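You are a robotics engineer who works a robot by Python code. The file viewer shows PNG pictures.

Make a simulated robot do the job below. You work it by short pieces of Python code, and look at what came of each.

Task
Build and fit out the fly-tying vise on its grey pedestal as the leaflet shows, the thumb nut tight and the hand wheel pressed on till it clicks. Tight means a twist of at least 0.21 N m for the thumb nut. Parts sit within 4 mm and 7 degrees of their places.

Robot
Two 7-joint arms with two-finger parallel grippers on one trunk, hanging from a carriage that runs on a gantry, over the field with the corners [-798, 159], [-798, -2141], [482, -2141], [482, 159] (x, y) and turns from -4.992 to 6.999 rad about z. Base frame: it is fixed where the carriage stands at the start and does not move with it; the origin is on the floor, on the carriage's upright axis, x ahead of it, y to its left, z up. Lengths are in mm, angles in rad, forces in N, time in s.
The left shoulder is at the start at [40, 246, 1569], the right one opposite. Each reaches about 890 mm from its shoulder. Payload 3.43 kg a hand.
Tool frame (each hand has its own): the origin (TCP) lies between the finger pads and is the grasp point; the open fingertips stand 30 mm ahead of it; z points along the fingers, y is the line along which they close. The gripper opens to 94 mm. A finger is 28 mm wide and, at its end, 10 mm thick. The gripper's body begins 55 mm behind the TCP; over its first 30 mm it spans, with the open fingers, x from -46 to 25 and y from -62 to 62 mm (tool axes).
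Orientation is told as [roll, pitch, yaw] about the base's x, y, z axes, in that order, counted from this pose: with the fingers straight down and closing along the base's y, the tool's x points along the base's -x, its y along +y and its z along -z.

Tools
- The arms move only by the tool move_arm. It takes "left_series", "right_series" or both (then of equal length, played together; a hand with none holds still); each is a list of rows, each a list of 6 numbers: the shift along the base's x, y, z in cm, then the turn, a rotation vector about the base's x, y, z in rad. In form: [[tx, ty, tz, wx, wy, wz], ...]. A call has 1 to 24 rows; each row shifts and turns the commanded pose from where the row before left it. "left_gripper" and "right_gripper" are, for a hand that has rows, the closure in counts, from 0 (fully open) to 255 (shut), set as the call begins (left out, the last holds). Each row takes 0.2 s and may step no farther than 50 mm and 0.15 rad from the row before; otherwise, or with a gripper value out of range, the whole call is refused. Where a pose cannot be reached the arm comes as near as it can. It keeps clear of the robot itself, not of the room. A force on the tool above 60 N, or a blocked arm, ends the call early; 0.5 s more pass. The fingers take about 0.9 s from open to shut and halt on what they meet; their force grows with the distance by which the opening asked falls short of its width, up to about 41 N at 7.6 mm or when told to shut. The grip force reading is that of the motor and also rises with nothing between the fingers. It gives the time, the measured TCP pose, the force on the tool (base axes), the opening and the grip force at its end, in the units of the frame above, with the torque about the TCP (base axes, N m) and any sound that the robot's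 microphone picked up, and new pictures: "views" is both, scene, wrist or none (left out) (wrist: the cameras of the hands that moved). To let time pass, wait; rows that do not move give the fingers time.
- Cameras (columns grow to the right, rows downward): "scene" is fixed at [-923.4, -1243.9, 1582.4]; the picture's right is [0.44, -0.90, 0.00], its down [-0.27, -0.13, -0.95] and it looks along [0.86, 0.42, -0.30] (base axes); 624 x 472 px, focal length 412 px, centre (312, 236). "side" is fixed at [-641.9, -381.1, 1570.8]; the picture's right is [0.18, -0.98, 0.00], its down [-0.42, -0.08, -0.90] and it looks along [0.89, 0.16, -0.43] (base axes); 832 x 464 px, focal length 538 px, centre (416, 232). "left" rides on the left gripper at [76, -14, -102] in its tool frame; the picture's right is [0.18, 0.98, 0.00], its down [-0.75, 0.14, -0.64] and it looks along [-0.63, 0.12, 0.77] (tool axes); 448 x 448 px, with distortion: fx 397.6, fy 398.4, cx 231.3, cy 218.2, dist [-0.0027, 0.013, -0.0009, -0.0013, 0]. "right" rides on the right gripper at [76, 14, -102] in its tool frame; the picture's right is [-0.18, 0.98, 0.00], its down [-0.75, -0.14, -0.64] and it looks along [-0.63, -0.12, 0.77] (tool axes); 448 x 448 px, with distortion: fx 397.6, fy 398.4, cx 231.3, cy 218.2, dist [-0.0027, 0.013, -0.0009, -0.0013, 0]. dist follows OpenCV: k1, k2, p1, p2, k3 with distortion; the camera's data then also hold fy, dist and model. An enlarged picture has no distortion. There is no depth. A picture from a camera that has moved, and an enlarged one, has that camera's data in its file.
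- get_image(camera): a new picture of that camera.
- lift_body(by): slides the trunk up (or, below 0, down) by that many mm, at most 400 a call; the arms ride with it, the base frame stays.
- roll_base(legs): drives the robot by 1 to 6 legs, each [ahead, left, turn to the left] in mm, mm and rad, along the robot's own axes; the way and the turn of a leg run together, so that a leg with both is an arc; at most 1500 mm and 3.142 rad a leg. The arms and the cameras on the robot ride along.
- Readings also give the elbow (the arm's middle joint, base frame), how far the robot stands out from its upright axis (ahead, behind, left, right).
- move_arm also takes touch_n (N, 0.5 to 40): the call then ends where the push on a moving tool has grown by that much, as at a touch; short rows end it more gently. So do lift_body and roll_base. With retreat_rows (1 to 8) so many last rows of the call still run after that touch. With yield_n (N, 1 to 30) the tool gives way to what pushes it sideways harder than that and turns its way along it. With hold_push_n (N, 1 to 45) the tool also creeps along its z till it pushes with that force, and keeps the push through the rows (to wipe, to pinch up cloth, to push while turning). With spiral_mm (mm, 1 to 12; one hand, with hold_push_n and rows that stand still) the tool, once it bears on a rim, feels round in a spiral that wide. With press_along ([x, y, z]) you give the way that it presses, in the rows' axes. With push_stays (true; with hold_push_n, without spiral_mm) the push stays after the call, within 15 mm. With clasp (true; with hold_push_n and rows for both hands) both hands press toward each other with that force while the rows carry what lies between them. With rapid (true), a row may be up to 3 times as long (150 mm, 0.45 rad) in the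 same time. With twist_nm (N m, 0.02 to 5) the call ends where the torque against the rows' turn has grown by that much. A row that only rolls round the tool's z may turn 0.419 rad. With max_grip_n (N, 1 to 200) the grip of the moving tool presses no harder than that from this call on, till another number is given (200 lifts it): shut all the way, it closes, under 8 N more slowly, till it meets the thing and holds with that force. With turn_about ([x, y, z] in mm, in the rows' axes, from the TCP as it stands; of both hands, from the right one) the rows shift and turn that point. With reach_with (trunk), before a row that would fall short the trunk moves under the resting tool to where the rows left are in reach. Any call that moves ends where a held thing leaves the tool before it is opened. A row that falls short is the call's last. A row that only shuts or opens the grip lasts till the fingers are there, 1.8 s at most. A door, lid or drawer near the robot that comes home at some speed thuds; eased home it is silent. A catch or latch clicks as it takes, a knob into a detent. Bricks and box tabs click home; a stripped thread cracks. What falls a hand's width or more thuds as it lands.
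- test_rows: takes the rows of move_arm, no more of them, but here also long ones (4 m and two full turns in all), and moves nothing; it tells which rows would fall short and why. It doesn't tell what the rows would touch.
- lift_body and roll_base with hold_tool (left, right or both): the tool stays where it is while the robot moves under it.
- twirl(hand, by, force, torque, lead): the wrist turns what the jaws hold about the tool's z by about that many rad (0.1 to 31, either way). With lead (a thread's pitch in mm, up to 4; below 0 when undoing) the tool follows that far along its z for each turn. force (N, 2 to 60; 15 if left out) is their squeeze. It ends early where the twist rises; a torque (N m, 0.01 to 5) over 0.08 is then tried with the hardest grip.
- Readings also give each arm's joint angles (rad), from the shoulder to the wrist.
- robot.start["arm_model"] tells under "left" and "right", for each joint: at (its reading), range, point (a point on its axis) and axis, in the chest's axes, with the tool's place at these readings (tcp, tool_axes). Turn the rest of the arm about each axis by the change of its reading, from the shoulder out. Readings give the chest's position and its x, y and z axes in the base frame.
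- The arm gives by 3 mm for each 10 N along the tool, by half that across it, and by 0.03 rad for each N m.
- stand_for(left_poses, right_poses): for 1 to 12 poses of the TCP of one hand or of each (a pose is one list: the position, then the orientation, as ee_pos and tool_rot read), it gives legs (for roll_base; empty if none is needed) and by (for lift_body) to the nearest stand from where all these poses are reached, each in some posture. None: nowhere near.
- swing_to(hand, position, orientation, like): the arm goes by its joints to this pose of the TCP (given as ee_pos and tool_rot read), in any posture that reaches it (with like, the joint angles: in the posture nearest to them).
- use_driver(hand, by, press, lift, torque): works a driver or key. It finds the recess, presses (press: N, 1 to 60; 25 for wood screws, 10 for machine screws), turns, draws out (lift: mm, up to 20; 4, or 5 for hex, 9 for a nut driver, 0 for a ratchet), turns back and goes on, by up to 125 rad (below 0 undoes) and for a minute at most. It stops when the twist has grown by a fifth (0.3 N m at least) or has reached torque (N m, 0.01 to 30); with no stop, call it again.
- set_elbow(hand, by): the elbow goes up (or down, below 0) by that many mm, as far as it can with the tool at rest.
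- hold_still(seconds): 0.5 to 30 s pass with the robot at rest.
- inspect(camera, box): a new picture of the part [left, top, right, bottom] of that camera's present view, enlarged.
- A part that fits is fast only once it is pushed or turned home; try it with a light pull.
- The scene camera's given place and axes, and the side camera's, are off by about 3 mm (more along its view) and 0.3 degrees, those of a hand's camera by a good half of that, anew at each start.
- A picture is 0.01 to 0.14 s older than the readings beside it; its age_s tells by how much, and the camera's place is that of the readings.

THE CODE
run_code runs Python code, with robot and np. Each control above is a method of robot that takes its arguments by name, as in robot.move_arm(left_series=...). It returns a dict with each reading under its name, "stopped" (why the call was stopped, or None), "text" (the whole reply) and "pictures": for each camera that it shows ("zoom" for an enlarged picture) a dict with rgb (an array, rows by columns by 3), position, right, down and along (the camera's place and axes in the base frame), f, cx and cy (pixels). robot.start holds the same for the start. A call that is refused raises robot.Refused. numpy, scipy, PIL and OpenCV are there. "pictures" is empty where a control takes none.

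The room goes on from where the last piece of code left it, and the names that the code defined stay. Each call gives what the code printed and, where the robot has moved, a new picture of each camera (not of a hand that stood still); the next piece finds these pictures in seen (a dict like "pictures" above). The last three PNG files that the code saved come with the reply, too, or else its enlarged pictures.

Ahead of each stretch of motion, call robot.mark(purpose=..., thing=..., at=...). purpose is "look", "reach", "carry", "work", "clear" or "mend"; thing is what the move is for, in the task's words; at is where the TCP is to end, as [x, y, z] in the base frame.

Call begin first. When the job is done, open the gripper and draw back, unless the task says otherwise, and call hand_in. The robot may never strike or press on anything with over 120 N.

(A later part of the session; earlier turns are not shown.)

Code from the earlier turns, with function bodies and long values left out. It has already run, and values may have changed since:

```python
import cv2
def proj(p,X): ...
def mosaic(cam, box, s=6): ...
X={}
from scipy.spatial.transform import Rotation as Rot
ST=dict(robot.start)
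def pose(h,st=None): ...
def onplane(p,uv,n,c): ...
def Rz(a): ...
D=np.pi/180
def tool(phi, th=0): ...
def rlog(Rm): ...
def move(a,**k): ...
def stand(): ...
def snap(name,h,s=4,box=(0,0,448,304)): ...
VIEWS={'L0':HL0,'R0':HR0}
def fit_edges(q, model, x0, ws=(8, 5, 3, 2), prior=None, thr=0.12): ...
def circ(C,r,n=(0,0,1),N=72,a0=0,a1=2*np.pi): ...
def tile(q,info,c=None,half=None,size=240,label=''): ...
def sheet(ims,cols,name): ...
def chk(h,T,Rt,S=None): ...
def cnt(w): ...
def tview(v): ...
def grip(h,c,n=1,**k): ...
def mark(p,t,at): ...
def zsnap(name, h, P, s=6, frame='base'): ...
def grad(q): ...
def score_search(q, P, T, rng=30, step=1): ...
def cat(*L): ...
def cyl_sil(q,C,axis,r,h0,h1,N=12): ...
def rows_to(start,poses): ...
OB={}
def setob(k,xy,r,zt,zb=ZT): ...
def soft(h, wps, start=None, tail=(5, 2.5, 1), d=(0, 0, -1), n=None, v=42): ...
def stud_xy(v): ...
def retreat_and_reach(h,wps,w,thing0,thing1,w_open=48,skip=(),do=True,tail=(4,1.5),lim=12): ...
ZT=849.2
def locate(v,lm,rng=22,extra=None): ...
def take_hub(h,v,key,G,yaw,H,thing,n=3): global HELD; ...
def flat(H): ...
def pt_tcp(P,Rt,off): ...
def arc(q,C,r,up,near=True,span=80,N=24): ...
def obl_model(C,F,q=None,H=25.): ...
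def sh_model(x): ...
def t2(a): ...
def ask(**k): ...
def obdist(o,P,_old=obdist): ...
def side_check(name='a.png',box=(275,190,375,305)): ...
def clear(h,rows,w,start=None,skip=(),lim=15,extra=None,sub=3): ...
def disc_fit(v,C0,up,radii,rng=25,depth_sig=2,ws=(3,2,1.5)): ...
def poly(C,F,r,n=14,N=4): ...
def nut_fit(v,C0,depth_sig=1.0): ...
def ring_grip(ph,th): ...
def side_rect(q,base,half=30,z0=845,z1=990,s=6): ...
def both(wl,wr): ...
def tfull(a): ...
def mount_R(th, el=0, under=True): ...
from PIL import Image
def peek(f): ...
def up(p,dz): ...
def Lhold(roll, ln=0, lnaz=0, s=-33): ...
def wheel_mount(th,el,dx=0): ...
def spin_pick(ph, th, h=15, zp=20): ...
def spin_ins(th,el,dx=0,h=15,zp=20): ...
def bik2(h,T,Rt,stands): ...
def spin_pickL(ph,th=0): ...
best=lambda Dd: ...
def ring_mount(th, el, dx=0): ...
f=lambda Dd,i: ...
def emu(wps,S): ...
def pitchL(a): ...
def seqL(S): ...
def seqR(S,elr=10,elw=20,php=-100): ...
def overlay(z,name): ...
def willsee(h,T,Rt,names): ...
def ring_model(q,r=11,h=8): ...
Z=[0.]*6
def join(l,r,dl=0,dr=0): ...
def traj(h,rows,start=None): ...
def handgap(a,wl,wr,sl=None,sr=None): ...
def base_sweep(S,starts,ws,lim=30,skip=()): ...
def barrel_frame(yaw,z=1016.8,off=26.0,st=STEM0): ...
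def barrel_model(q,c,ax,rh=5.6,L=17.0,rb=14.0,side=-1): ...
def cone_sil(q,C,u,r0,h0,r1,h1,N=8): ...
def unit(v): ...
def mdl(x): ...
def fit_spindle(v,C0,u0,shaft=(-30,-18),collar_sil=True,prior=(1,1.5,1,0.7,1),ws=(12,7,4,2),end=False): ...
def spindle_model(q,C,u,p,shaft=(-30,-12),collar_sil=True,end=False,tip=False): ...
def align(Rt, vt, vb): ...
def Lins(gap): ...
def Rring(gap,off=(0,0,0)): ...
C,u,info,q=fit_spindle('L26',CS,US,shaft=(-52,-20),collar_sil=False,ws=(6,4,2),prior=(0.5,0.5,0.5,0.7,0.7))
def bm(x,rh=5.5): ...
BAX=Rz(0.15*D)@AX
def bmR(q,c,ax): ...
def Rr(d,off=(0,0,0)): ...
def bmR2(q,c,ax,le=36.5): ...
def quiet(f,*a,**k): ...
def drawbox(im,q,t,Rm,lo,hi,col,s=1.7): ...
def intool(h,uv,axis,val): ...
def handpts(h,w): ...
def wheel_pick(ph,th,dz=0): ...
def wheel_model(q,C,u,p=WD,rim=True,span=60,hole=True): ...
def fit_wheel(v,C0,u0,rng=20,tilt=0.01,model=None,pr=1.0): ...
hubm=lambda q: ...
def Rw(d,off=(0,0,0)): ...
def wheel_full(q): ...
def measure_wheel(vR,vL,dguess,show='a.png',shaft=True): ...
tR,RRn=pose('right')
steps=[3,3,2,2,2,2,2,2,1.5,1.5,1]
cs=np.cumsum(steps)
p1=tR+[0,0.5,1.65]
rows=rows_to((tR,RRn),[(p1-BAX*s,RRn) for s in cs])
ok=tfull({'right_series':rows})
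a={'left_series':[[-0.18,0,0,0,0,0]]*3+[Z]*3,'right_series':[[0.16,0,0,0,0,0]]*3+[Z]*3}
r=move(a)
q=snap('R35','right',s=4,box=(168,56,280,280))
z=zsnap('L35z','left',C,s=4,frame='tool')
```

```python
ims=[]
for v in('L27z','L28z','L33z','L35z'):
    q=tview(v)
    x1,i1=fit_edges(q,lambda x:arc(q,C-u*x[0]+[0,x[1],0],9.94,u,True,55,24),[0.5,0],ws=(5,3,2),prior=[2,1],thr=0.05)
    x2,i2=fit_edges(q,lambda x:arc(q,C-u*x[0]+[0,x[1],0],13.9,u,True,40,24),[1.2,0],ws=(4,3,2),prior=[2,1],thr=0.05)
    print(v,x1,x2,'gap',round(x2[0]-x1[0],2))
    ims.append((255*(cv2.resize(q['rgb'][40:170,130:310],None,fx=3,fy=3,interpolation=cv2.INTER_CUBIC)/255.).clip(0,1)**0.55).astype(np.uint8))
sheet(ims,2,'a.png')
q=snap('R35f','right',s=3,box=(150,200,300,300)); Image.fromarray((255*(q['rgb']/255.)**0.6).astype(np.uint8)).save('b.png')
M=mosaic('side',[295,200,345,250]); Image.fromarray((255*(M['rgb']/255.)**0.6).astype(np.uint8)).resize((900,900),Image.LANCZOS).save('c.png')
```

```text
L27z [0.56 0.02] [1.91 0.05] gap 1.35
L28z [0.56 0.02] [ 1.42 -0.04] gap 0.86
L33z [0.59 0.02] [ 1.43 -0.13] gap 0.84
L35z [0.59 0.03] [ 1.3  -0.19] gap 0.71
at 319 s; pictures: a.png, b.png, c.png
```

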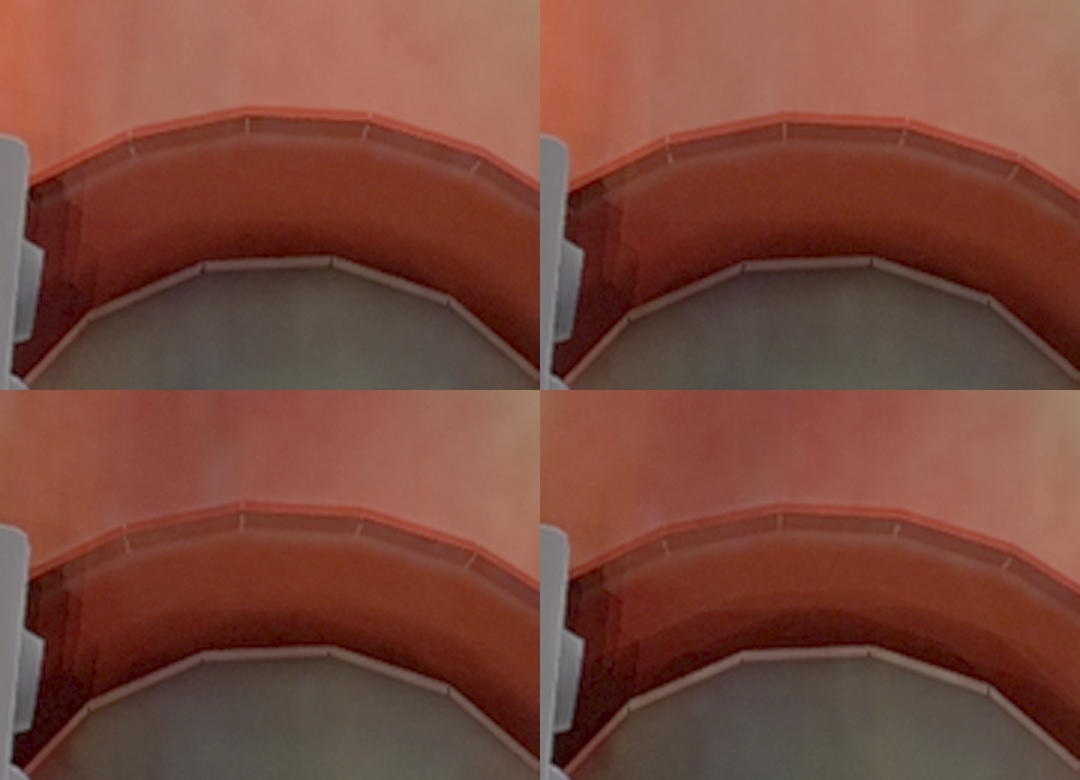

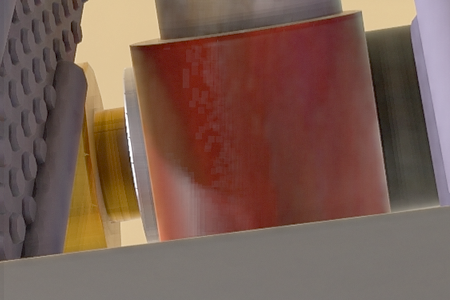

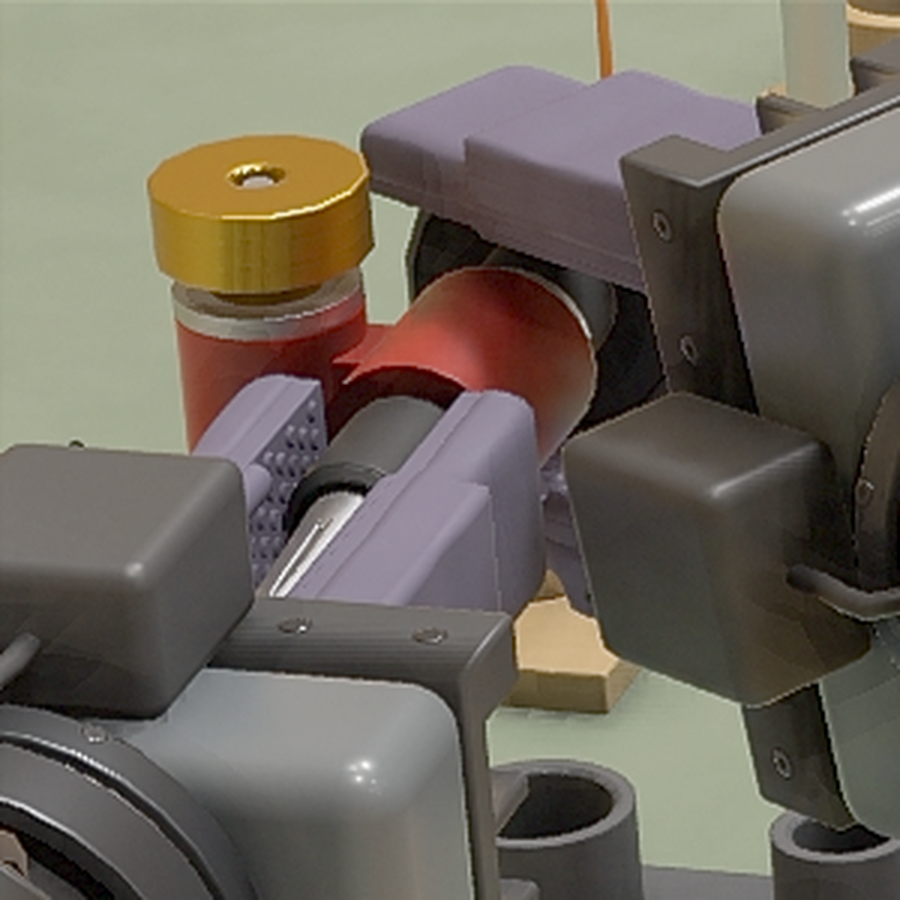

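```python
_obd2=obdist
def obdist(o,P,_o=_obd2):
    if o[0]=='x':   # cylinder along x: (y,z), r, x0, x1
        a=np.hypot(P[:,1]-o[1][0],P[:,2]-o[1][1])-o[2]; b=np.maximum(o[3]-P[:,0],P[:,0]-o[4])
        return np.hypot(np.maximum(a,0),np.maximum(b,0))+np.minimum(np.maximum(a,b),0)
    return _o(o,P)
yz=(73.3,1017.0)
for k in('shaft','ringon'): OB.pop(k,None)
OB['barrel']=('x',yz,14,485.8,520); OB['hub']=('x',yz,11,520,542); OB['disc']=('x',yz,22,541.5,554.5); OB['collar']=('x',yz,10,462,486); OB['jaw']=('x',yz,6.5,416,462)
for k,r_ in(('orangetip',7.5),('greytip',6)): setob(k,X[k],r_,X[k][2])
setob('rack2',X['rack2'],13,877); setob('rack4',X['rack4'],11.5,877)
def pgrip(base,ph,th,xc,h): return pt_tcp(np.array(base,float)+[0,0,h],tool(ph,th),[xc,0,30])
ZC=864.0
SRC={'brass':np.r_[X['brass'][:2],ZT],'green':np.r_[X['green'][:2],ZT],'grey':np.r_[X['greytip'][:2],858],'orange':np.r_[X['orangetip'][:2],858]}
DST={k:np.r_[X['cup_'+k][:2],ZC] for k in SRC}
def scan(h,base,th,xc,hh,w,phs,skip,dz=35,lim=16):
    for ph in phs:
        g=pgrip(base,ph,th,xc,hh); v,s=quiet(clear,h,[[0,0,-dz/10,0,0,0]],w,start=(up(g[0],dz),g[1]),lim=lim,skip=skip,sub=5); print('  ',ph,chk(h,*g)[0],s[7:])
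print('brass pick'); scan('right',SRC['brass'],-35,-3,32,34,(-110,-90,-70,-50),('brass',))
print('brass place'); scan('right',DST['brass'],-35,-3,32,32,(-75,-60,-45,-30),('brass',))
print('green pick'); scan('left',SRC['green'],0,0,45,38,(150,180,210),('green',))
setob('brass_in',DST['brass'],10.5,925)
print('green place'); scan('left',DST['green'],0,0,45,36,(120,140,160,180,200),('green',))
setob('green_in',DST['green'],11.3,932)
print('grey pick'); scan('right',SRC['grey'],-30,8,36,28,(-130,-110,-90,-70),('greytip',))
print('grey place'); scan('right',DST['grey'],-30,8,36,24,(-100,-80,-60,-45),('greytip','brass'))
setob('grey_in',DST['grey'],6,956)
print('orange pick'); scan('right',SRC['orange'],-30,8,34,31,(-130,-110,-90,-70),('orangetip','greytip'))
print('orange place'); scan('right',DST['orange'],-30,8,34,27,(-100,-80,-60,-45),('orangetip','brass'))
for k in('brass_in','green_in','grey_in'): OB.pop(k)
```

```text
brass pick
   -110 0.69 {}
   -90 0.75 {}
   -70 0.69 {}
   -50 0.34 {}
brass place
   -75 0.53 {('finger', 'disc'): (11.1, 1), ('body', 'hub'): (4.9, 1), ('body', 'disc'): (-6.4, 1), ('finger', 'cup_brass'): (6.9, 1), ('finger', 'cup_green'): (6.7, 1)}
   -60 0.54 {('body', 'disc'): (4.5, 1), ('finger', 'cup_brass'): (6.7, 1), ('finger', 'cup_green'): (4.9, 1)}
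   -45 0.42 {('finger', 'cup_brass'): (6.5, 1), ('finger', 'cup_green'): (7.2, 1), ('finger', 'cup_grey'): (12.9, 1)}
   -30 0.38 {('finger', 'cup_brass'): (6.4, 1), ('finger', 'cup_grey'): (9.7, 1), ('finger', 'cup_green'): (12.0, 1)}
green pick
   150 0.56 {}
   180 0.54 {}
   210 0.59 {}
green place
   120 0.49 {('finger', 'brass_in'): (8.0, 1)}
   140 0.49 {('finger', 'brass_in'): (14.2, 1)}
   160 0.52 {}
   180 0.51 {('cam', 'disc'): (-0.9, 1), ('cam', 'stack'): (12.1, 1), ('cam', 'hub'): (12.9, 1)}
   200 0.5 {('cam', 'disc'): (-1.7, 1), ('cam', 'hub'): (12.8, 1)}
grey pick
   -130 0.53 {('finger', 'rack4'): (14.5, 1)}
   -110 0.56 {('finger', 'rack4'): (14.4, 1)}
   -90 0.43 {('finger', 'rack4'): (14.3, 1)}
   -70 0.17 {('finger', 'rack4'): (14.2, 1)}
grey place
   -100 0.54 {('finger', 'disc'): (6.4, 1), ('body', 'hub'): (-1.0, 1), ('body', 'disc'): (-6.4, 1), ('finger', 'cup_grey'): (12.2, 1)}
   -80 0.58 {('finger', 'disc'): (15.3, 1), ('body', 'hub'): (15.3, 1), ('body', 'disc'): (2.5, 1), ('finger', 'cup_grey'): (12.2, 1), ('finger', 'cup_orange'): (15.6, 1)}
   -60 0.58 {('finger', 'cup_grey'): (12.2, 1)}
   -45 0.46 {('finger', 'brass_in'): (11.5, 1), ('finger', 'cup_grey'): (12.1, 1)}
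orange pick
   -130 0.52 {('finger', 'rack2'): (12.2, 1)}
   -110 0.54 {('finger', 'rack2'): (12.2, 1)}
   -90 0.56 {('finger', 'rack2'): (12.2, 1)}
   -70 0.55 {('finger', 'rack2'): (12.2, 1)}
orange place
   -100 0.58 {('finger', 'grey_in'): (8.8, 1), ('finger', 'cup_grey'): (14.0, 1), ('finger', 'cup_orange'): (10.3, 1)}
   -80 0.61 {('finger', 'grey_in'): (9.0, 1), ('finger', 'cup_orange'): (10.3, 1)}
   -60 0.61 {('finger', 'green_in'): (12.9, 1), ('finger', 'grey_in'): (9.4, 1), ('finger', 'cup_orange'): (10.2, 1)}
   -45 0.47 {('finger', 'green_in'): (8.5, 1), ('finger', 'grey_in'): (9.0, 1), ('finger', 'cup_orange'): (10.2, 1)}
at 319 s; pictures: none, as the robot has not moved
```

```python
tR,RRn=pose('right'); tL,RLn=pose('left')
gB=pgrip(SRC['brass'],-75,-35,-3,32); gG=pgrip(SRC['green'],165,0,0,43)
zB=gB[1][:,2]
mid=Rot.from_rotvec(0.55*rlog(gB[1]@RRn.T)).as_matrix()@RRn
wR=[(tR+[14,-52,6],RRn,25),(np.array([670,-55,1000.]),mid,70),(gB[0]-zB*52+[0,0,8],gB[1],30),(gB[0]-zB*8,gB[1])]
rowsR=soft('right',wR,tail=(4,1.5),d=zB); 
wL=[(tL+[-22,0,42],RLn,25),(np.array([440,190,1075.]),tool(175,-50),70),(np.array([570,305,1010.]),gG[1],50),(up(gG[0],9),gG[1])]
rowsL=soft('left',wL,tail=(4,1.5)); print(len(rowsL),len(rowsR))
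print(clear('right',rowsR,54,lim=16),clear('left',rowsL,40,lim=20))
a=join(rowsL,rowsR,dl=1); print(tfull(a),handgap(a,40,54)[:8],handgap(a,28,54)[:3])
def elbow_ymax(h,rows):
    s0=stand(); sh=np.array([s0[0],s0[1],s0[3]])+Rz(s0[2]*D)@[40,246 if h=='left' else -246,0]; o=[]
    for p,Rm in traj(h,rows):
        w=p-190*Rm[:,2]; d=np.linalg.norm(w-sh); e=(w-sh)/d; l=(340**2-362.5**2+d*d)/(2*d); rr=np.sqrt(max(340**2-l*l,0)); o.append(int((sh+l*e)[1]+rr*np.sqrt(1-e[1]**2)))
    return max(o)
print('worst-case elbow y',elbow_ymax('left',rowsL))
```

```text
19 18
close: {('finger', 'stack'): (14.6, 1), ('finger', 'barrel'): (13.3, 1), ('finger', 'hub'): (15.7, 1), ('finger', 'disc'): (4.9, 1), ('finger', 'brass'): (15.9, 18)}
close: {('finger', 'stack'): (9.7, 1), ('finger', 'barrel'): (8.7, 1), ('finger', 'collar'): (8.5, 2), ('finger', 'jaw'): (12.2, 2), ('finger', 'fork'): (13.3, 10), ('finger', 'green'): (7.1, 17)}
4.9 7.1
OK [1, 19, 57, 85, 118, 152, 186, 219] [5, 24, 63]
worst-case elbow y 396
at 319 s; pictures: scene, side
```

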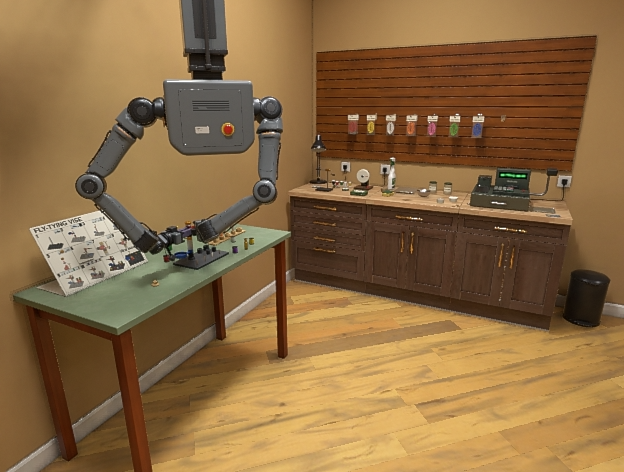

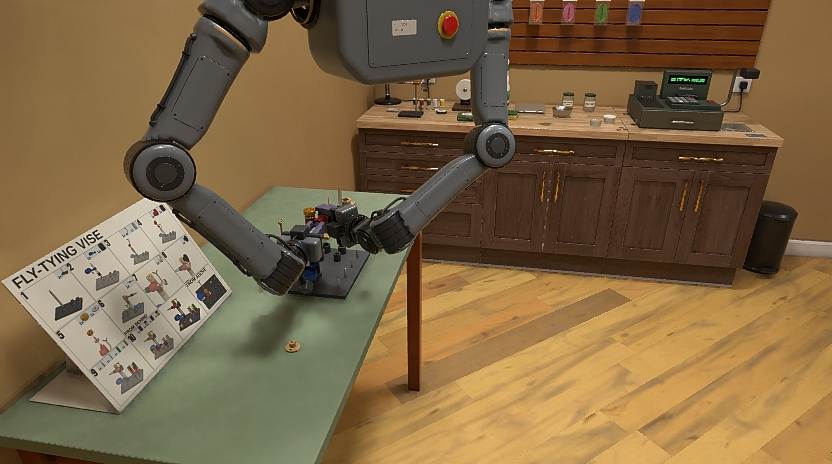

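```python
mark('clear','hand wheel',wR[0][0]); r=grip('right',cnt(55))
tR,RRn=pose('right'); wR[0]=(tR+[14,-52,6],RRn,25)
rowsR=soft('right',wR,tail=(4,1.5),d=zB); ok=tfull({'right_series':rowsR}); c=clear('right',rowsR,55,lim=12); print(ok,c)
if ok=='OK' and c>4 and ST['right_opening']>52:
    mark('reach','brass tool',wR[-1][0]); r=move({'right_series':rowsR}); print(pose('right')[0]-wR[-1][0],rlog(pose('right')[1]@gB[1].T)/D)
    q=snap('R36','right',s=4,box=(168,30,280,250)); Image.fromarray((255*(q['rgb']/255.)**0.7).astype(np.uint8)).save('a.png')
    M=mosaic('side',[295,195,355,250]); Image.fromarray((255*(M['rgb']/255.)**0.7).astype(np.uint8)).resize((720,660),Image.LANCZOS).save('b.png')
```

```text
t 319.9 stopped: None
  right [526.2, 59.7, 1020.1] [-1.454, 0.084, 2.512] F [-1.0, 0.5, 0.0] T [-0.01, -0.01, 0.05] open 55.1 0.1 q [-0.333, -0.051, -1.274, 1.141, 1.23, 0.375, -1.344]
  > right joints allow a turn about the tool's z of: [1.92, -1.745]
  > stops so far: 1
close: {('finger', 'disc'): (4.6, 1)}
OK 4.6
t 323.8 stopped: None
  right [769.1, -65.7, 910.9] [0.0, -0.614, 1.834] F [-0.5, -0.4, 1.0] T [0.01, -0.02, -0.01] open 55.1 0.0 q [-0.11, 0.759, -0.752, 1.606, -0.429, -0.255, 0.298]
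  > right joints allow a turn about the tool's z of: [3.665, -4.014]
  > stops so far: 1
[ 1.01 -1.16  0.29] [0.17 0.05 0.08]
at 324 s; pictures: scene, right, left, side, a.png, b.png
```

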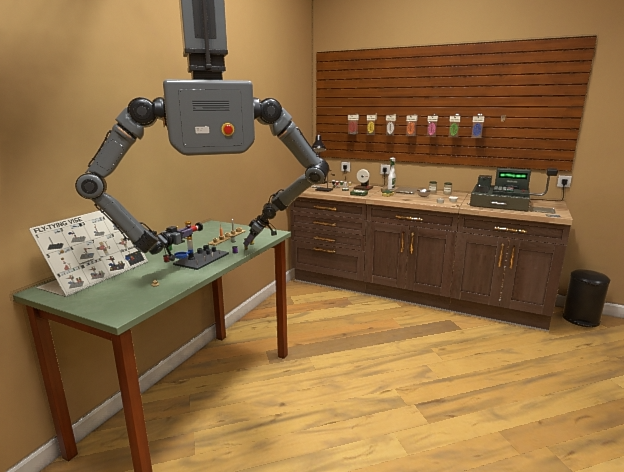

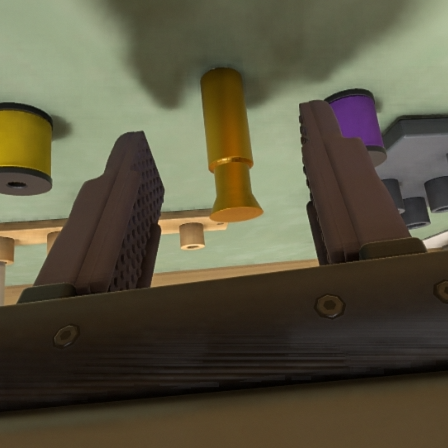

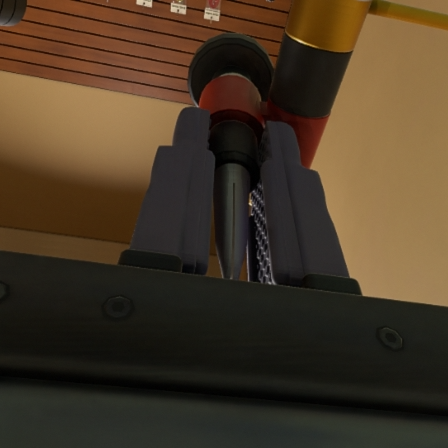

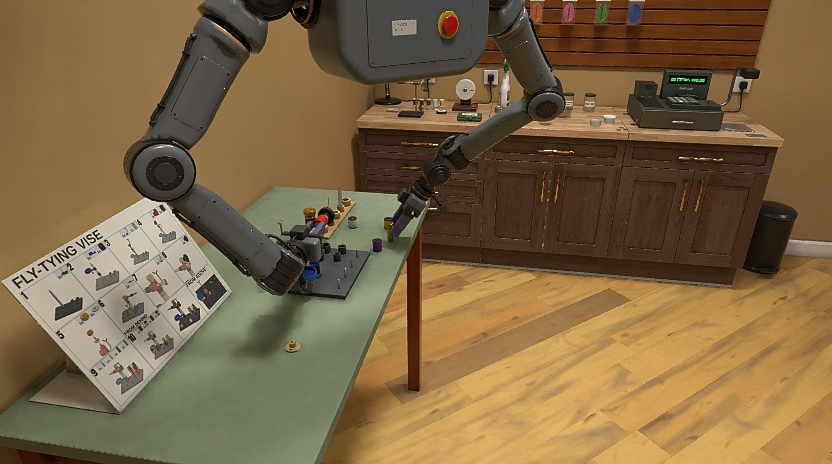

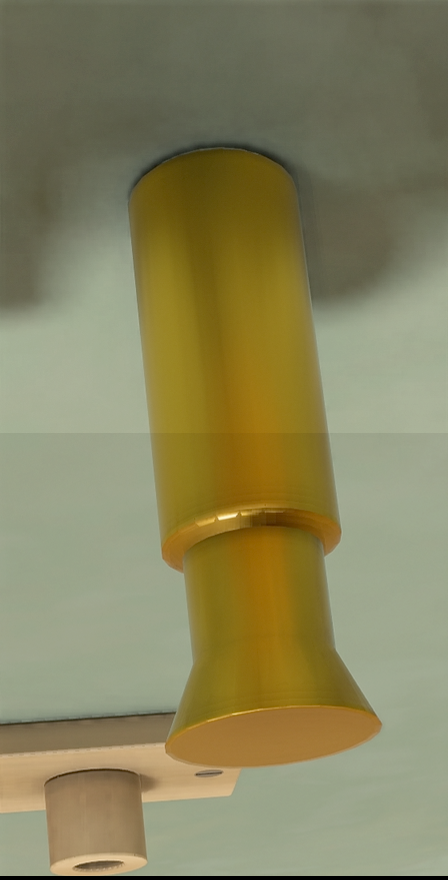

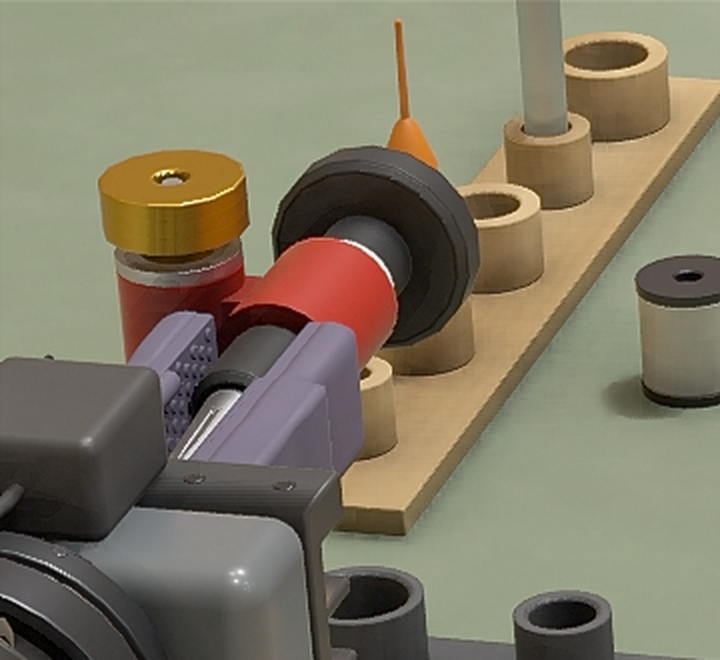

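```python
print(ST['left_ee_pos'],ST['left_wrist_force'],ST['left_tool_rot'])
z=zsnap('L36z','left',C,s=4,frame='tool'); ims=[]
for v in('L35z','L36z'):
    q=tview(v)
    x1,i1=fit_edges(q,lambda x:arc(q,C-u*x[0]+[0,x[1],0],9.94,u,True,55,24),[0.5,0],ws=(5,3,2),prior=[2,1],thr=0.05)
    x2,i2=fit_edges(q,lambda x:arc(q,C-u*x[0]+[0,x[1],0],13.9,u,True,40,24),[1.2,0],ws=(10,6,3,2),prior=[3,1],thr=0.05)
    print(v,x1,x2,'gap',round(x2[0]-x1[0],2))
    ims.append((255*(q['rgb']/255.)**0.55).astype(np.uint8))
sheet(ims,2,'a.png')
A_=VIEWS['Ms3']['rgb'][:330]; B_=M['rgb'][:330]
sheet([cv2.resize((255*(k/255.)**0.6).astype(np.uint8)[40:300,20:280],None,fx=3,fy=3,interpolation=cv2.INTER_CUBIC) for k in(VIEWS['Ms4']['rgb'],B_)],2,'b.png')
```

```text
[451.2, 74.7, 1016.3] [2.9, -1.1, -0.1] [-1.944, -1.567, 1.946]
L35z [0.59 0.03] [ 1.3  -0.19] gap 0.71
L36z [0.59 0.03] [ 1.01 -0.21] gap 0.42
at 324 s; pictures: a.png, b.png
```

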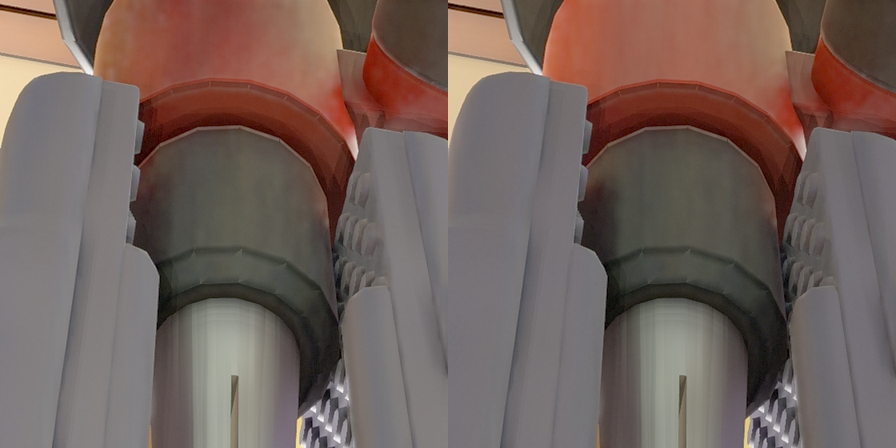

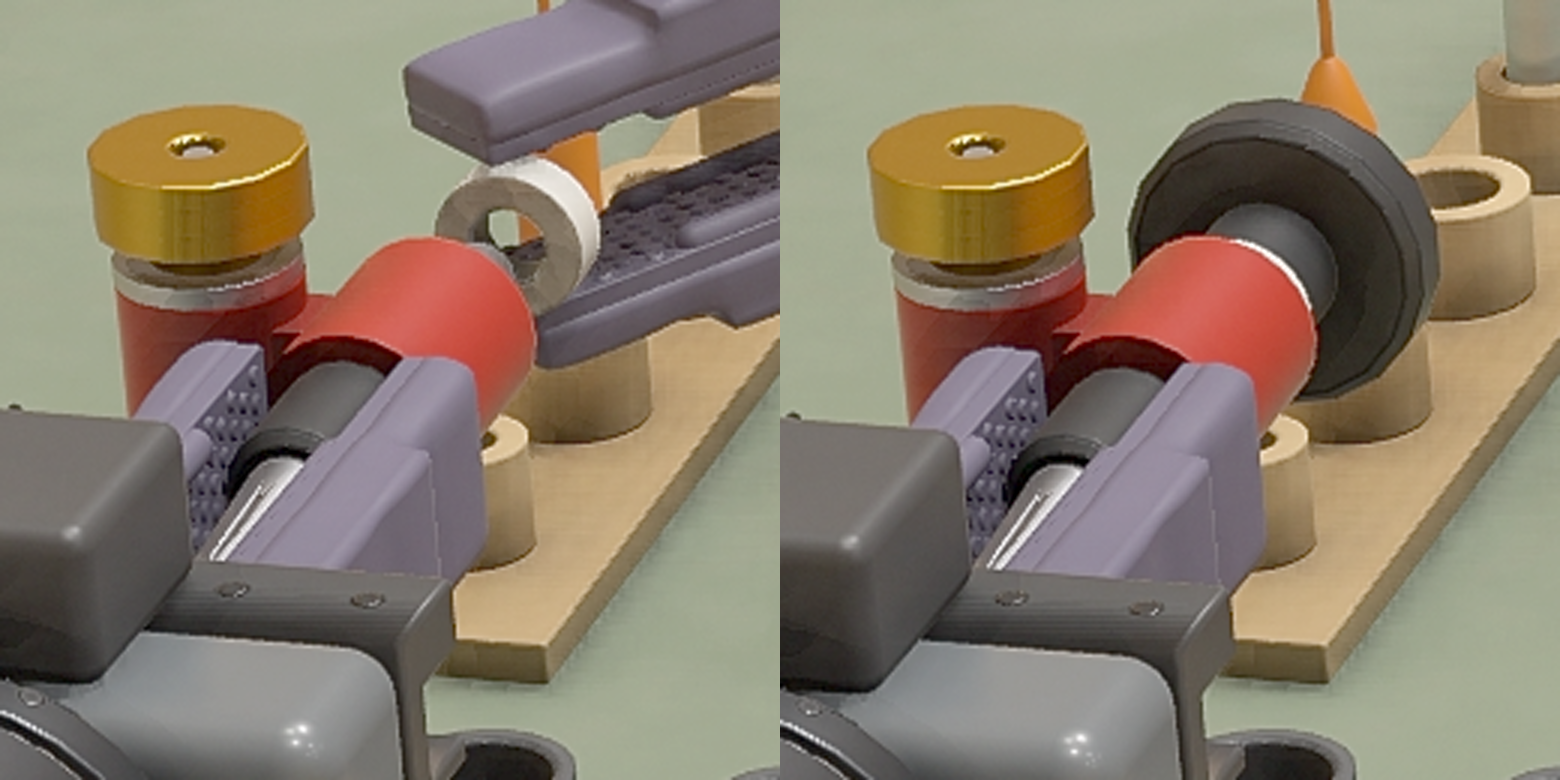

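```python
PROF={'brass':dict(r=9.0,h0=3,h1=38,arcs=[(0,9.0,True,70),(39,9.0,True,70),(60,10.5,True,85),(60,10.5,False,85)])}
def part_model(q,C,u,p,sil=None,arcs=None):
    L=[cyl_sil(q,C,u,p['r'],*(sil or(p['h0'],p['h1'])),12)]
    for i,(h,r_,near,span) in enumerate(p['arcs']):
        if arcs is None or i in arcs: L.append(arc(q,C+u*h,r_,u,near,span,16))
    return cat(*L)
def learn(v,name,base,zsig=0.5,rng=25,xysig=1.0):
    t,Rm=pose(VIEWS[v]['cam']); q=tview(v); p=PROF[name]; C0=Rm.T@(np.array(base,float)-t); u0=Rm.T@[0,0,1.]; n=len(p['arcs'])
    def P(x): return dict(p,r=p['r']+x[3],arcs=[(a[0]+x[4+2*i]*(a[0]>0),a[1]+x[5+2*i],a[2],a[3]) for i,a in enumerate(p['arcs'])])
    sh_,sc=score_search(q,*part_model(q,C0,u0,p),rng=rng); C1=onplane(q,proj(q,C0)+sh_,u0,u0@C0)
    x,info=fit_edges(q,lambda x:part_model(q,C1+Rm.T@x[:3],u0,P(x)),np.zeros(4+2*n),ws=(10,6,3,2),prior=[xysig,xysig,zsig,0.4]+[1.5,0.3]*n,thr=0.05)
    Cc=C1+Rm.T@x[:3]; PROF[name]=P(x); print(name,'at',t+Rm@Cc,'was',base,'r',round(PROF[name]['r'],2),[(round(a[0],1),round(a[1],2)) for a in PROF[name]['arcs']],'inl',round(info['inl'],2))
    sheet([tile(q,info,size=600)],1,'a.png'); return Cc,u0
Cb,ub=learn('R36','brass',SRC['brass'])
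t,Rm=pose('right'); des=np.array([-3,0,30.])-32*ub; print('shift',Rm@(Cb-des))
```

```text
brass at [762.23 -39.55 849.45] was [761.81 -41.11 849.2 ] r 9.04 [(np.float64(0.0), np.float64(8.93)), (np.float64(39.9), np.float64(9.46)), (np.float64(59.8), np.float64(10.54)), (np.float64(59.7), np.float64(10.62))] inl 0.92
shift [-1.73  7.09 -6.66]
at 324 s; pictures: a.png
```

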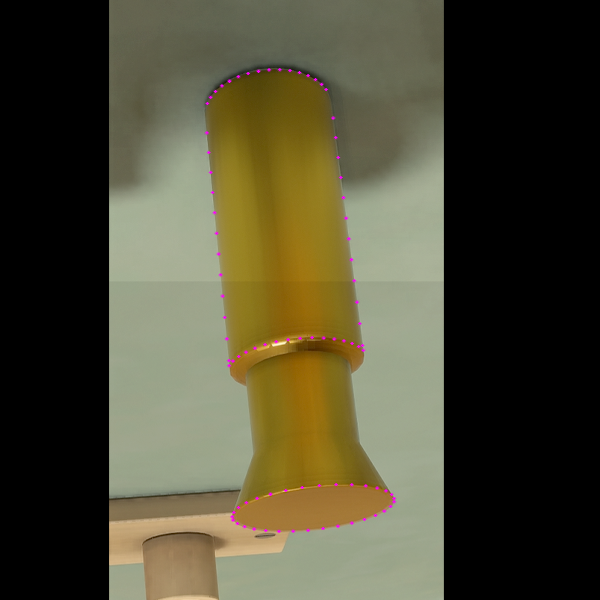

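```python
def final(h,sh,fr=(0.5,0.33,0.17),**k):
    rows=[[float(x) for x in np.r_[np.array(sh)*f/10,0,0,0]] for f in fr]
    return move({h+'_series':rows},**k)
des=np.array([-3,0,30.])-31.3*ub; sh=Rm@(Cb-des)
mark('reach','brass tool',t+sh); r=final('right',sh,right_gripper=cnt(32))
def fit_part(v,name,C0,u0,rng=16,tilt=0.01,pr=1.0,sil=None,arcs=None,show=None):
    q=tview(v); p=PROF[name]; f=lambda C,u:part_model(q,C,u,p,sil,arcs)
    Cc,uu,info,_=fit_wheel(v,C0,u0,rng=rng,tilt=tilt,model=f,pr=pr)
    if show: sheet([tile(q,info,size=500)],1,show)
    return Cc,uu,info
snap('R37','right',s=4,box=(168,60,280,260)); Cb,ub,info=fit_part('R37','brass',des,ub,rng=25); print(Cb-des,info['inl'])
if abs(Cb[1])<1.6 and np.linalg.norm(Cb-des)<3:
    grip('right',255,max_grip_n=25)
    snap('gR37','right',s=4,box=(168,60,280,260)); Cb,ub2,info=fit_part('gR37','brass',Cb*[1,0,1],ub,sil=(2,24),arcs=(0,1,2),tilt=1.5,show='a.png'); print(Cb-des,(ub2-ub)/D,info['inl'])
mark('clear','jaw spindle',wL[0][0]); grip('left',cnt(40))
tL,RLn=pose('left')
wL=[(tL+[-22,0,44],RLn,25),(np.array([440,190,1092.]),tool(175,-50),70),(np.array([578,311,1015.]),gG[1],50),(up(gG[0],9),gG[1])]
rowsL=soft('left',wL,tail=(4,1.5)); ok=tfull({'left_series':rowsL}); c=clear('left',rowsL,40,lim=20); print(ok,c,elbow_ymax('left',rowsL))
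if ok=='OK' and c>6:
    mark('reach','green tool',wL[-1][0]); r=move({'left_series':rowsL}); print(pose('left')[0]-wL[-1][0])
    q=snap('L38','left',s=4,box=(176,50,288,200)); Image.fromarray((255*(q['rgb']/255.)**0.7).astype(np.uint8)).save('b.png')
    M=side_check('c.png')
```

```text
t 324.7 stopped: None
  right [766.0, -59.6, 902.4] [-0.002, -0.614, 1.834] F [0.3, -0.8, -0.1] T [0.0, -0.04, 0.0] open 32.1 0.1 q [-0.094, 0.731, -0.763, 1.571, -0.424, -0.253, 0.281]
  > right joints allow a turn about the tool's z of: [3.665, -4.014]
  > stops so far: 1
[-0.52 -1.18 -0.64] 0.875
t 326.1 stopped: None
  right [766.1, -59.9, 902.7] [-0.004, -0.615, 1.834] F [0.2, 0.3, -0.8] T [0.02, -0.01, 0.0] open 16.9 23.4 q [-0.096, 0.731, -0.763, 1.573, -0.422, -0.257, 0.281]
  > right joints allow a turn about the tool's z of: [3.665, -4.014]
  > stops so far: 1
[-0.98 -0.56 -0.41] [ 0.24  0.72 -0.16] 0.7083333333333334
t 326.9 stopped: None
  left [449.2, 74.2, 1017.3] [-1.88, -1.57, 1.882] F [-0.7, 0.7, -1.0] T [-0.01, 0.0, -0.05] open 39.8 0.0 q [-0.136, 0.764, -1.56, 1.491, 1.049, 0.634, 0.62]
  > left joints allow a turn about the tool's z of: [3.665, -3.665]
  > stops so far: 1
close: {('finger', 'stack'): (11.7, 1), ('finger', 'barrel'): (10.9, 1), ('finger', 'collar'): (9.1, 1), ('finger', 'jaw'): (12.6, 1), ('finger', 'green'): (8.1, 17)}
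OK 8.1 397
t 331.1 stopped: None
  left [581.0, 312.7, 932.1] [-0.003, 0.002, -0.257] F [0.1, -0.4, -0.6] T [0.01, 0.03, -0.02] open 39.8 0.0 q [0.819, 0.541, -1.492, 1.215, -1.007, -0.461, 1.042]
  > left joints allow a turn about the tool's z of: [4.538, -4.712]
  > stops so far: 1
[-0.5  -1.44  0.9 ]
corner_nl (np.int64(0), np.int64(0)) 0.97; corner_nr (np.int64(0), np.int64(0)) 0.98; corner_fr (np.int64(0), np.int64(0)) 0.97; pin1 (np.int64(0), np.int64(0)) 0.88;
at 331 s; pictures: scene, right, left, side, a.png, b.png, c.png
```

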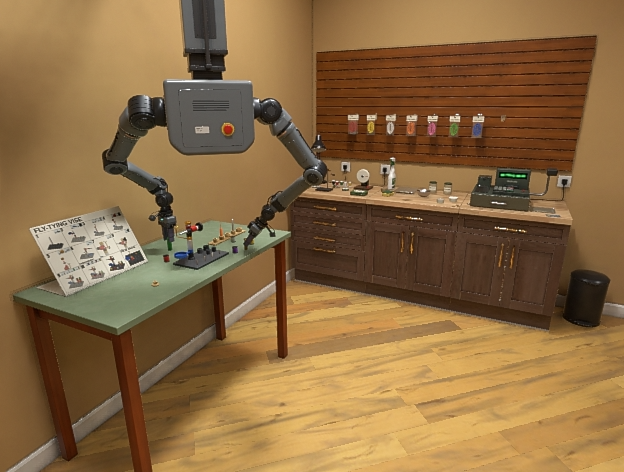

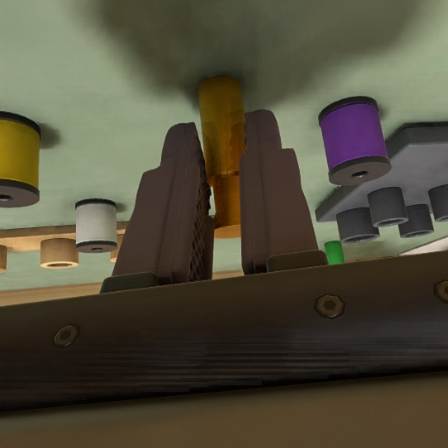

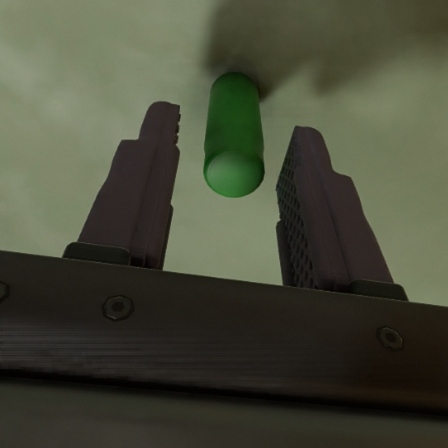

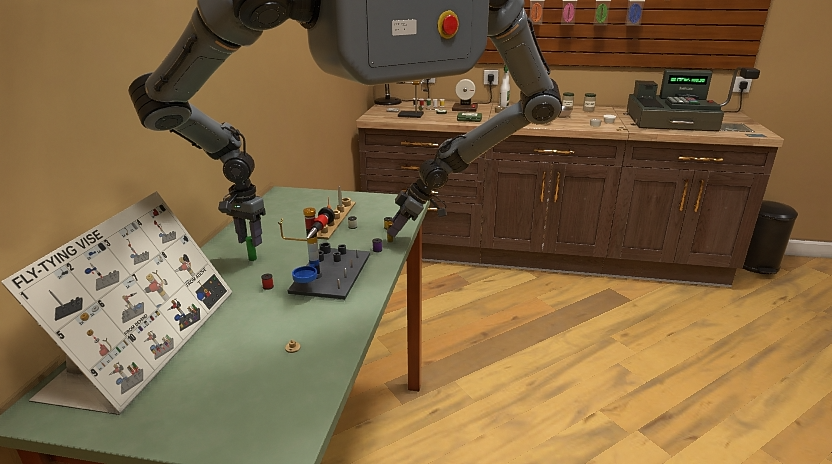

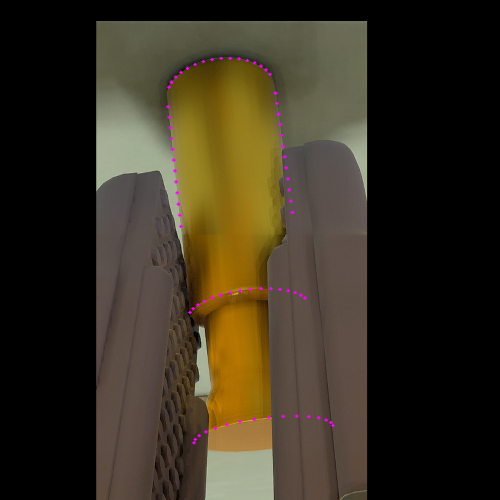

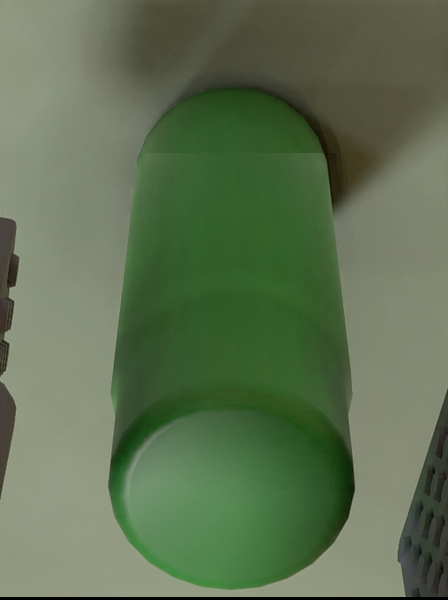

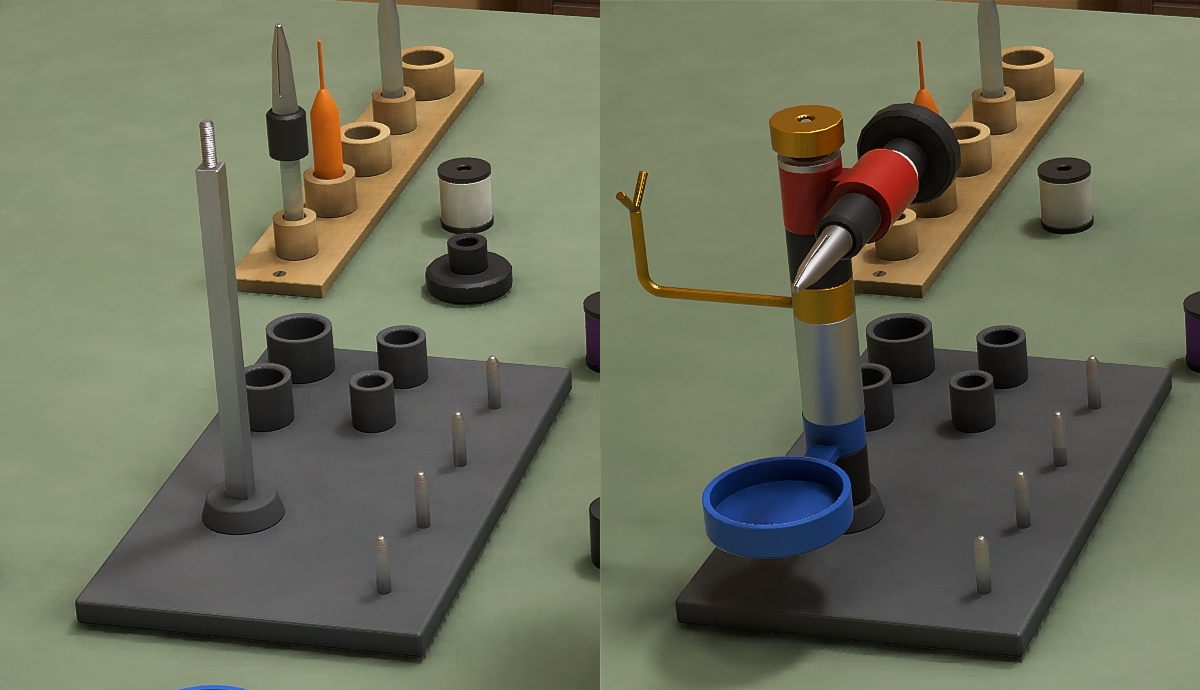

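```python
PROF['green']=dict(r=11.2,h0=3,h1=40,arcs=[(0,11.2,True,70),(65.5,10.2,False,85)])
Cg,ug=learn('L38','green',SRC['green'],zsig=0.5)
t,Rm=pose('left'); des=np.array([0,0,30.])-47.5*ug; sh=Rm@(Cg-des); print(sh)
if np.linalg.norm(sh[:2])<4:
    mark('reach','green tool',t+sh); r=final('left',sh,fr=(0.65,0.35))
    snap('L39','left',s=4,box=(176,50,288,220)); Cg,ug,info=fit_part('L39','green',des,ug,rng=20,show='b.png'); print(Cg-des,info['inl'])
    if abs(Cg[1])<1.8:
        grip('left',255,max_grip_n=20)
        snap('gL39','left',s=4,box=(176,50,288,220)); Cg,ug2,info=fit_part('gL39','green',Cg*[1,0,1],ug,sil=(2,30),tilt=1.0,show='c.png'); print(Cg-des,(ug2-ug)/D,info['inl'])
```

```text
green at [582.62 313.45 849.28] was [581.5  314.14 849.2 ] r 11.53 [(np.float64(0.0), np.float64(11.52)), (np.float64(66.6), np.float64(10.65))] inl 0.98
[ 1.7   0.82 -5.32]
t 331.8 stopped: None
  left [583.8, 314.2, 925.7] [-0.005, 0.0, -0.259] F [1.0, -1.1, -0.3] T [0.01, 0.0, -0.04] open 39.8 0.0 q [0.815, 0.525, -1.496, 1.183, -0.997, -0.452, 1.026]
  > left joints allow a turn about the tool's z of: [4.538, -4.712]
  > stops so far: 1
[ 1.18 -0.31  0.01] 0.9642857142857143
t 333.4 stopped: None
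  left [584.5, 314.9, 926.9] [-0.005, 0.002, -0.259] F [-0.6, -0.4, 3.0] T [0.0, 0.02, 0.0] open 20.9 17.9 q [0.817, 0.525, -1.494, 1.187, -1.0, -0.454, 1.028]
  > left joints allow a turn about the tool's z of: [4.538, -4.712]
  > stops so far: 1
[ 1.24 -0.02  1.26] [-0.11  0.16 -0.  ] 0.9107142857142857
at 333 s; pictures: scene, left, side, a.png, b.png, c.png
```

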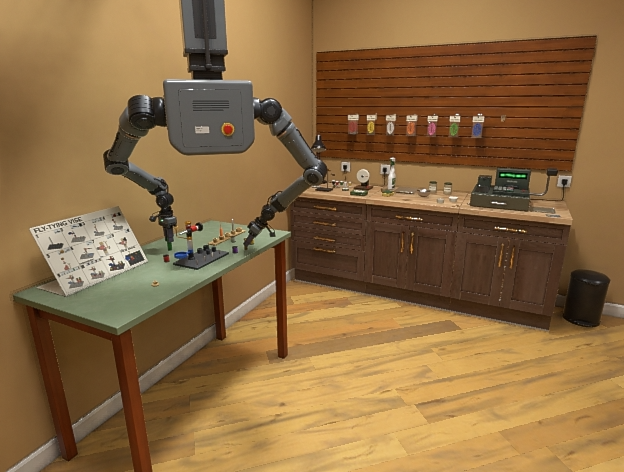

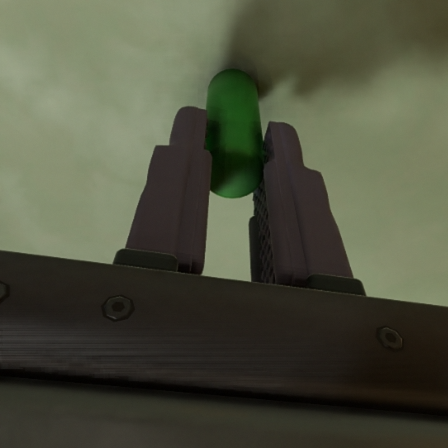

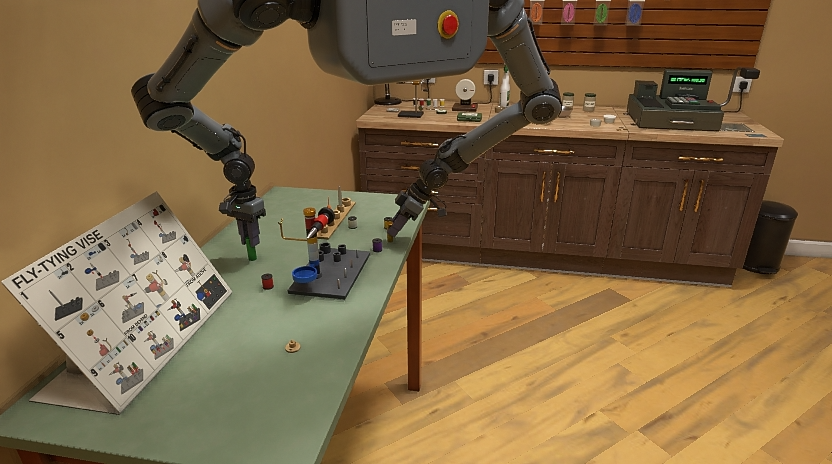

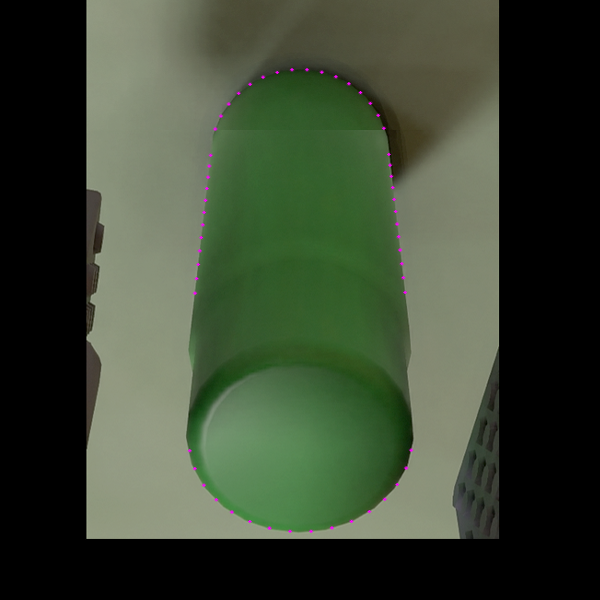

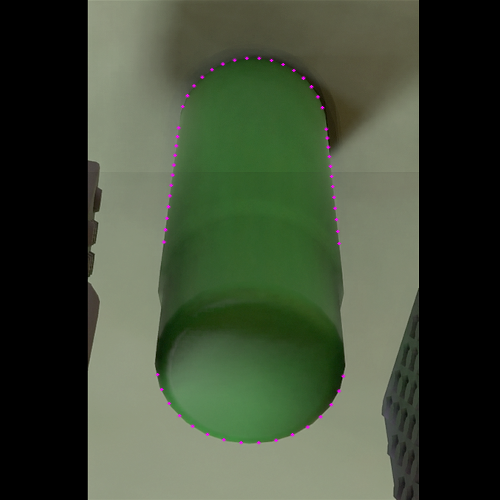

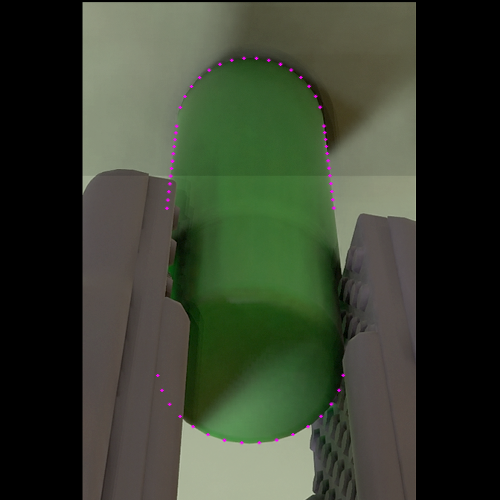

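```python
HOLD={'brass':(Cb.copy(),unit(ub+ub2)),'green':(Cg.copy(),unit(ug+ug2))}
OB.pop('brass',None); OB.pop('green',None)
UP=np.array([0,0,1.])
def place_at(name,Rt,P):
    Cc,uu=HOLD[name]; Rn=align(Rt,uu,UP); return np.array(P,float)-Rn@Cc,Rn
def heldpts(name,r_,H):
    Cc,uu=HOLD[name]; return np.vstack([circ(Cc+h*uu,r_,uu,16)[0] for h in np.linspace(0,H,5)])
def carry_rows(h,name,Rt,P,lift=50,via=(),above=24,tail=(4,1.5),v=42,slow=()):
    t,Rm=pose(h); g=place_at(name,Rt,P); pre=[[0,0,d/10,0,0,0] for d in slow]; st=(up(t,sum(slow)),Rm)
    wps=[(up(t,lift),Rm,min(30,lift-sum(slow)-5))]+list(via)+[(up(g[0],above),g[1],22),g]
    return pre+soft(h,wps,start=st,tail=tail,v=v),g
rows,g=carry_rows('right','brass',tool(-40,-35),np.r_[X['cup_brass'][:2],885.5+5],lift=66,above=28,v=38)
ok=tfull({'right_series':rows}); c=clear('right',rows,18,lim=16,extra=heldpts('brass',9,60)); print(len(rows),ok,c,min(handgap(join([Z],rows),21,18)))
if ok=='OK' and c>3.5:
    mark('carry','brass tool',g[0]); r=move({'right_series':rows}); print(pose('right')[0]-g[0],rlog(pose('right')[1]@g[1].T)/D)
    q=snap('R40','right',s=4,box=(168,0,280,224)); Image.fromarray((255*(q['rgb']/255.)**0.6).astype(np.uint8)).save('a.png')
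```

```text
close: {('held', 'table'): (5.3, 1), ('held', 'cup_brass'): (5.7, 12)}
12 OK 5.7 126
t 336.3 stopped: None
  right [602.1, 107.6, 943.1] [0.008, -0.61, 2.44] F [-0.9, 0.0, -0.3] T [0.01, 0.0, 0.0] open 16.8 23.3 q [0.3, 0.309, -1.033, 1.389, -0.82, -0.471, 0.155]
  > right joints allow a turn about the tool's z of: [2.793, -4.189]
  > stops so far: 1
[-0.58  1.81 -0.65] [-0.07 -0.05  0.06]
at 336 s; pictures: scene, right, side, a.png
```

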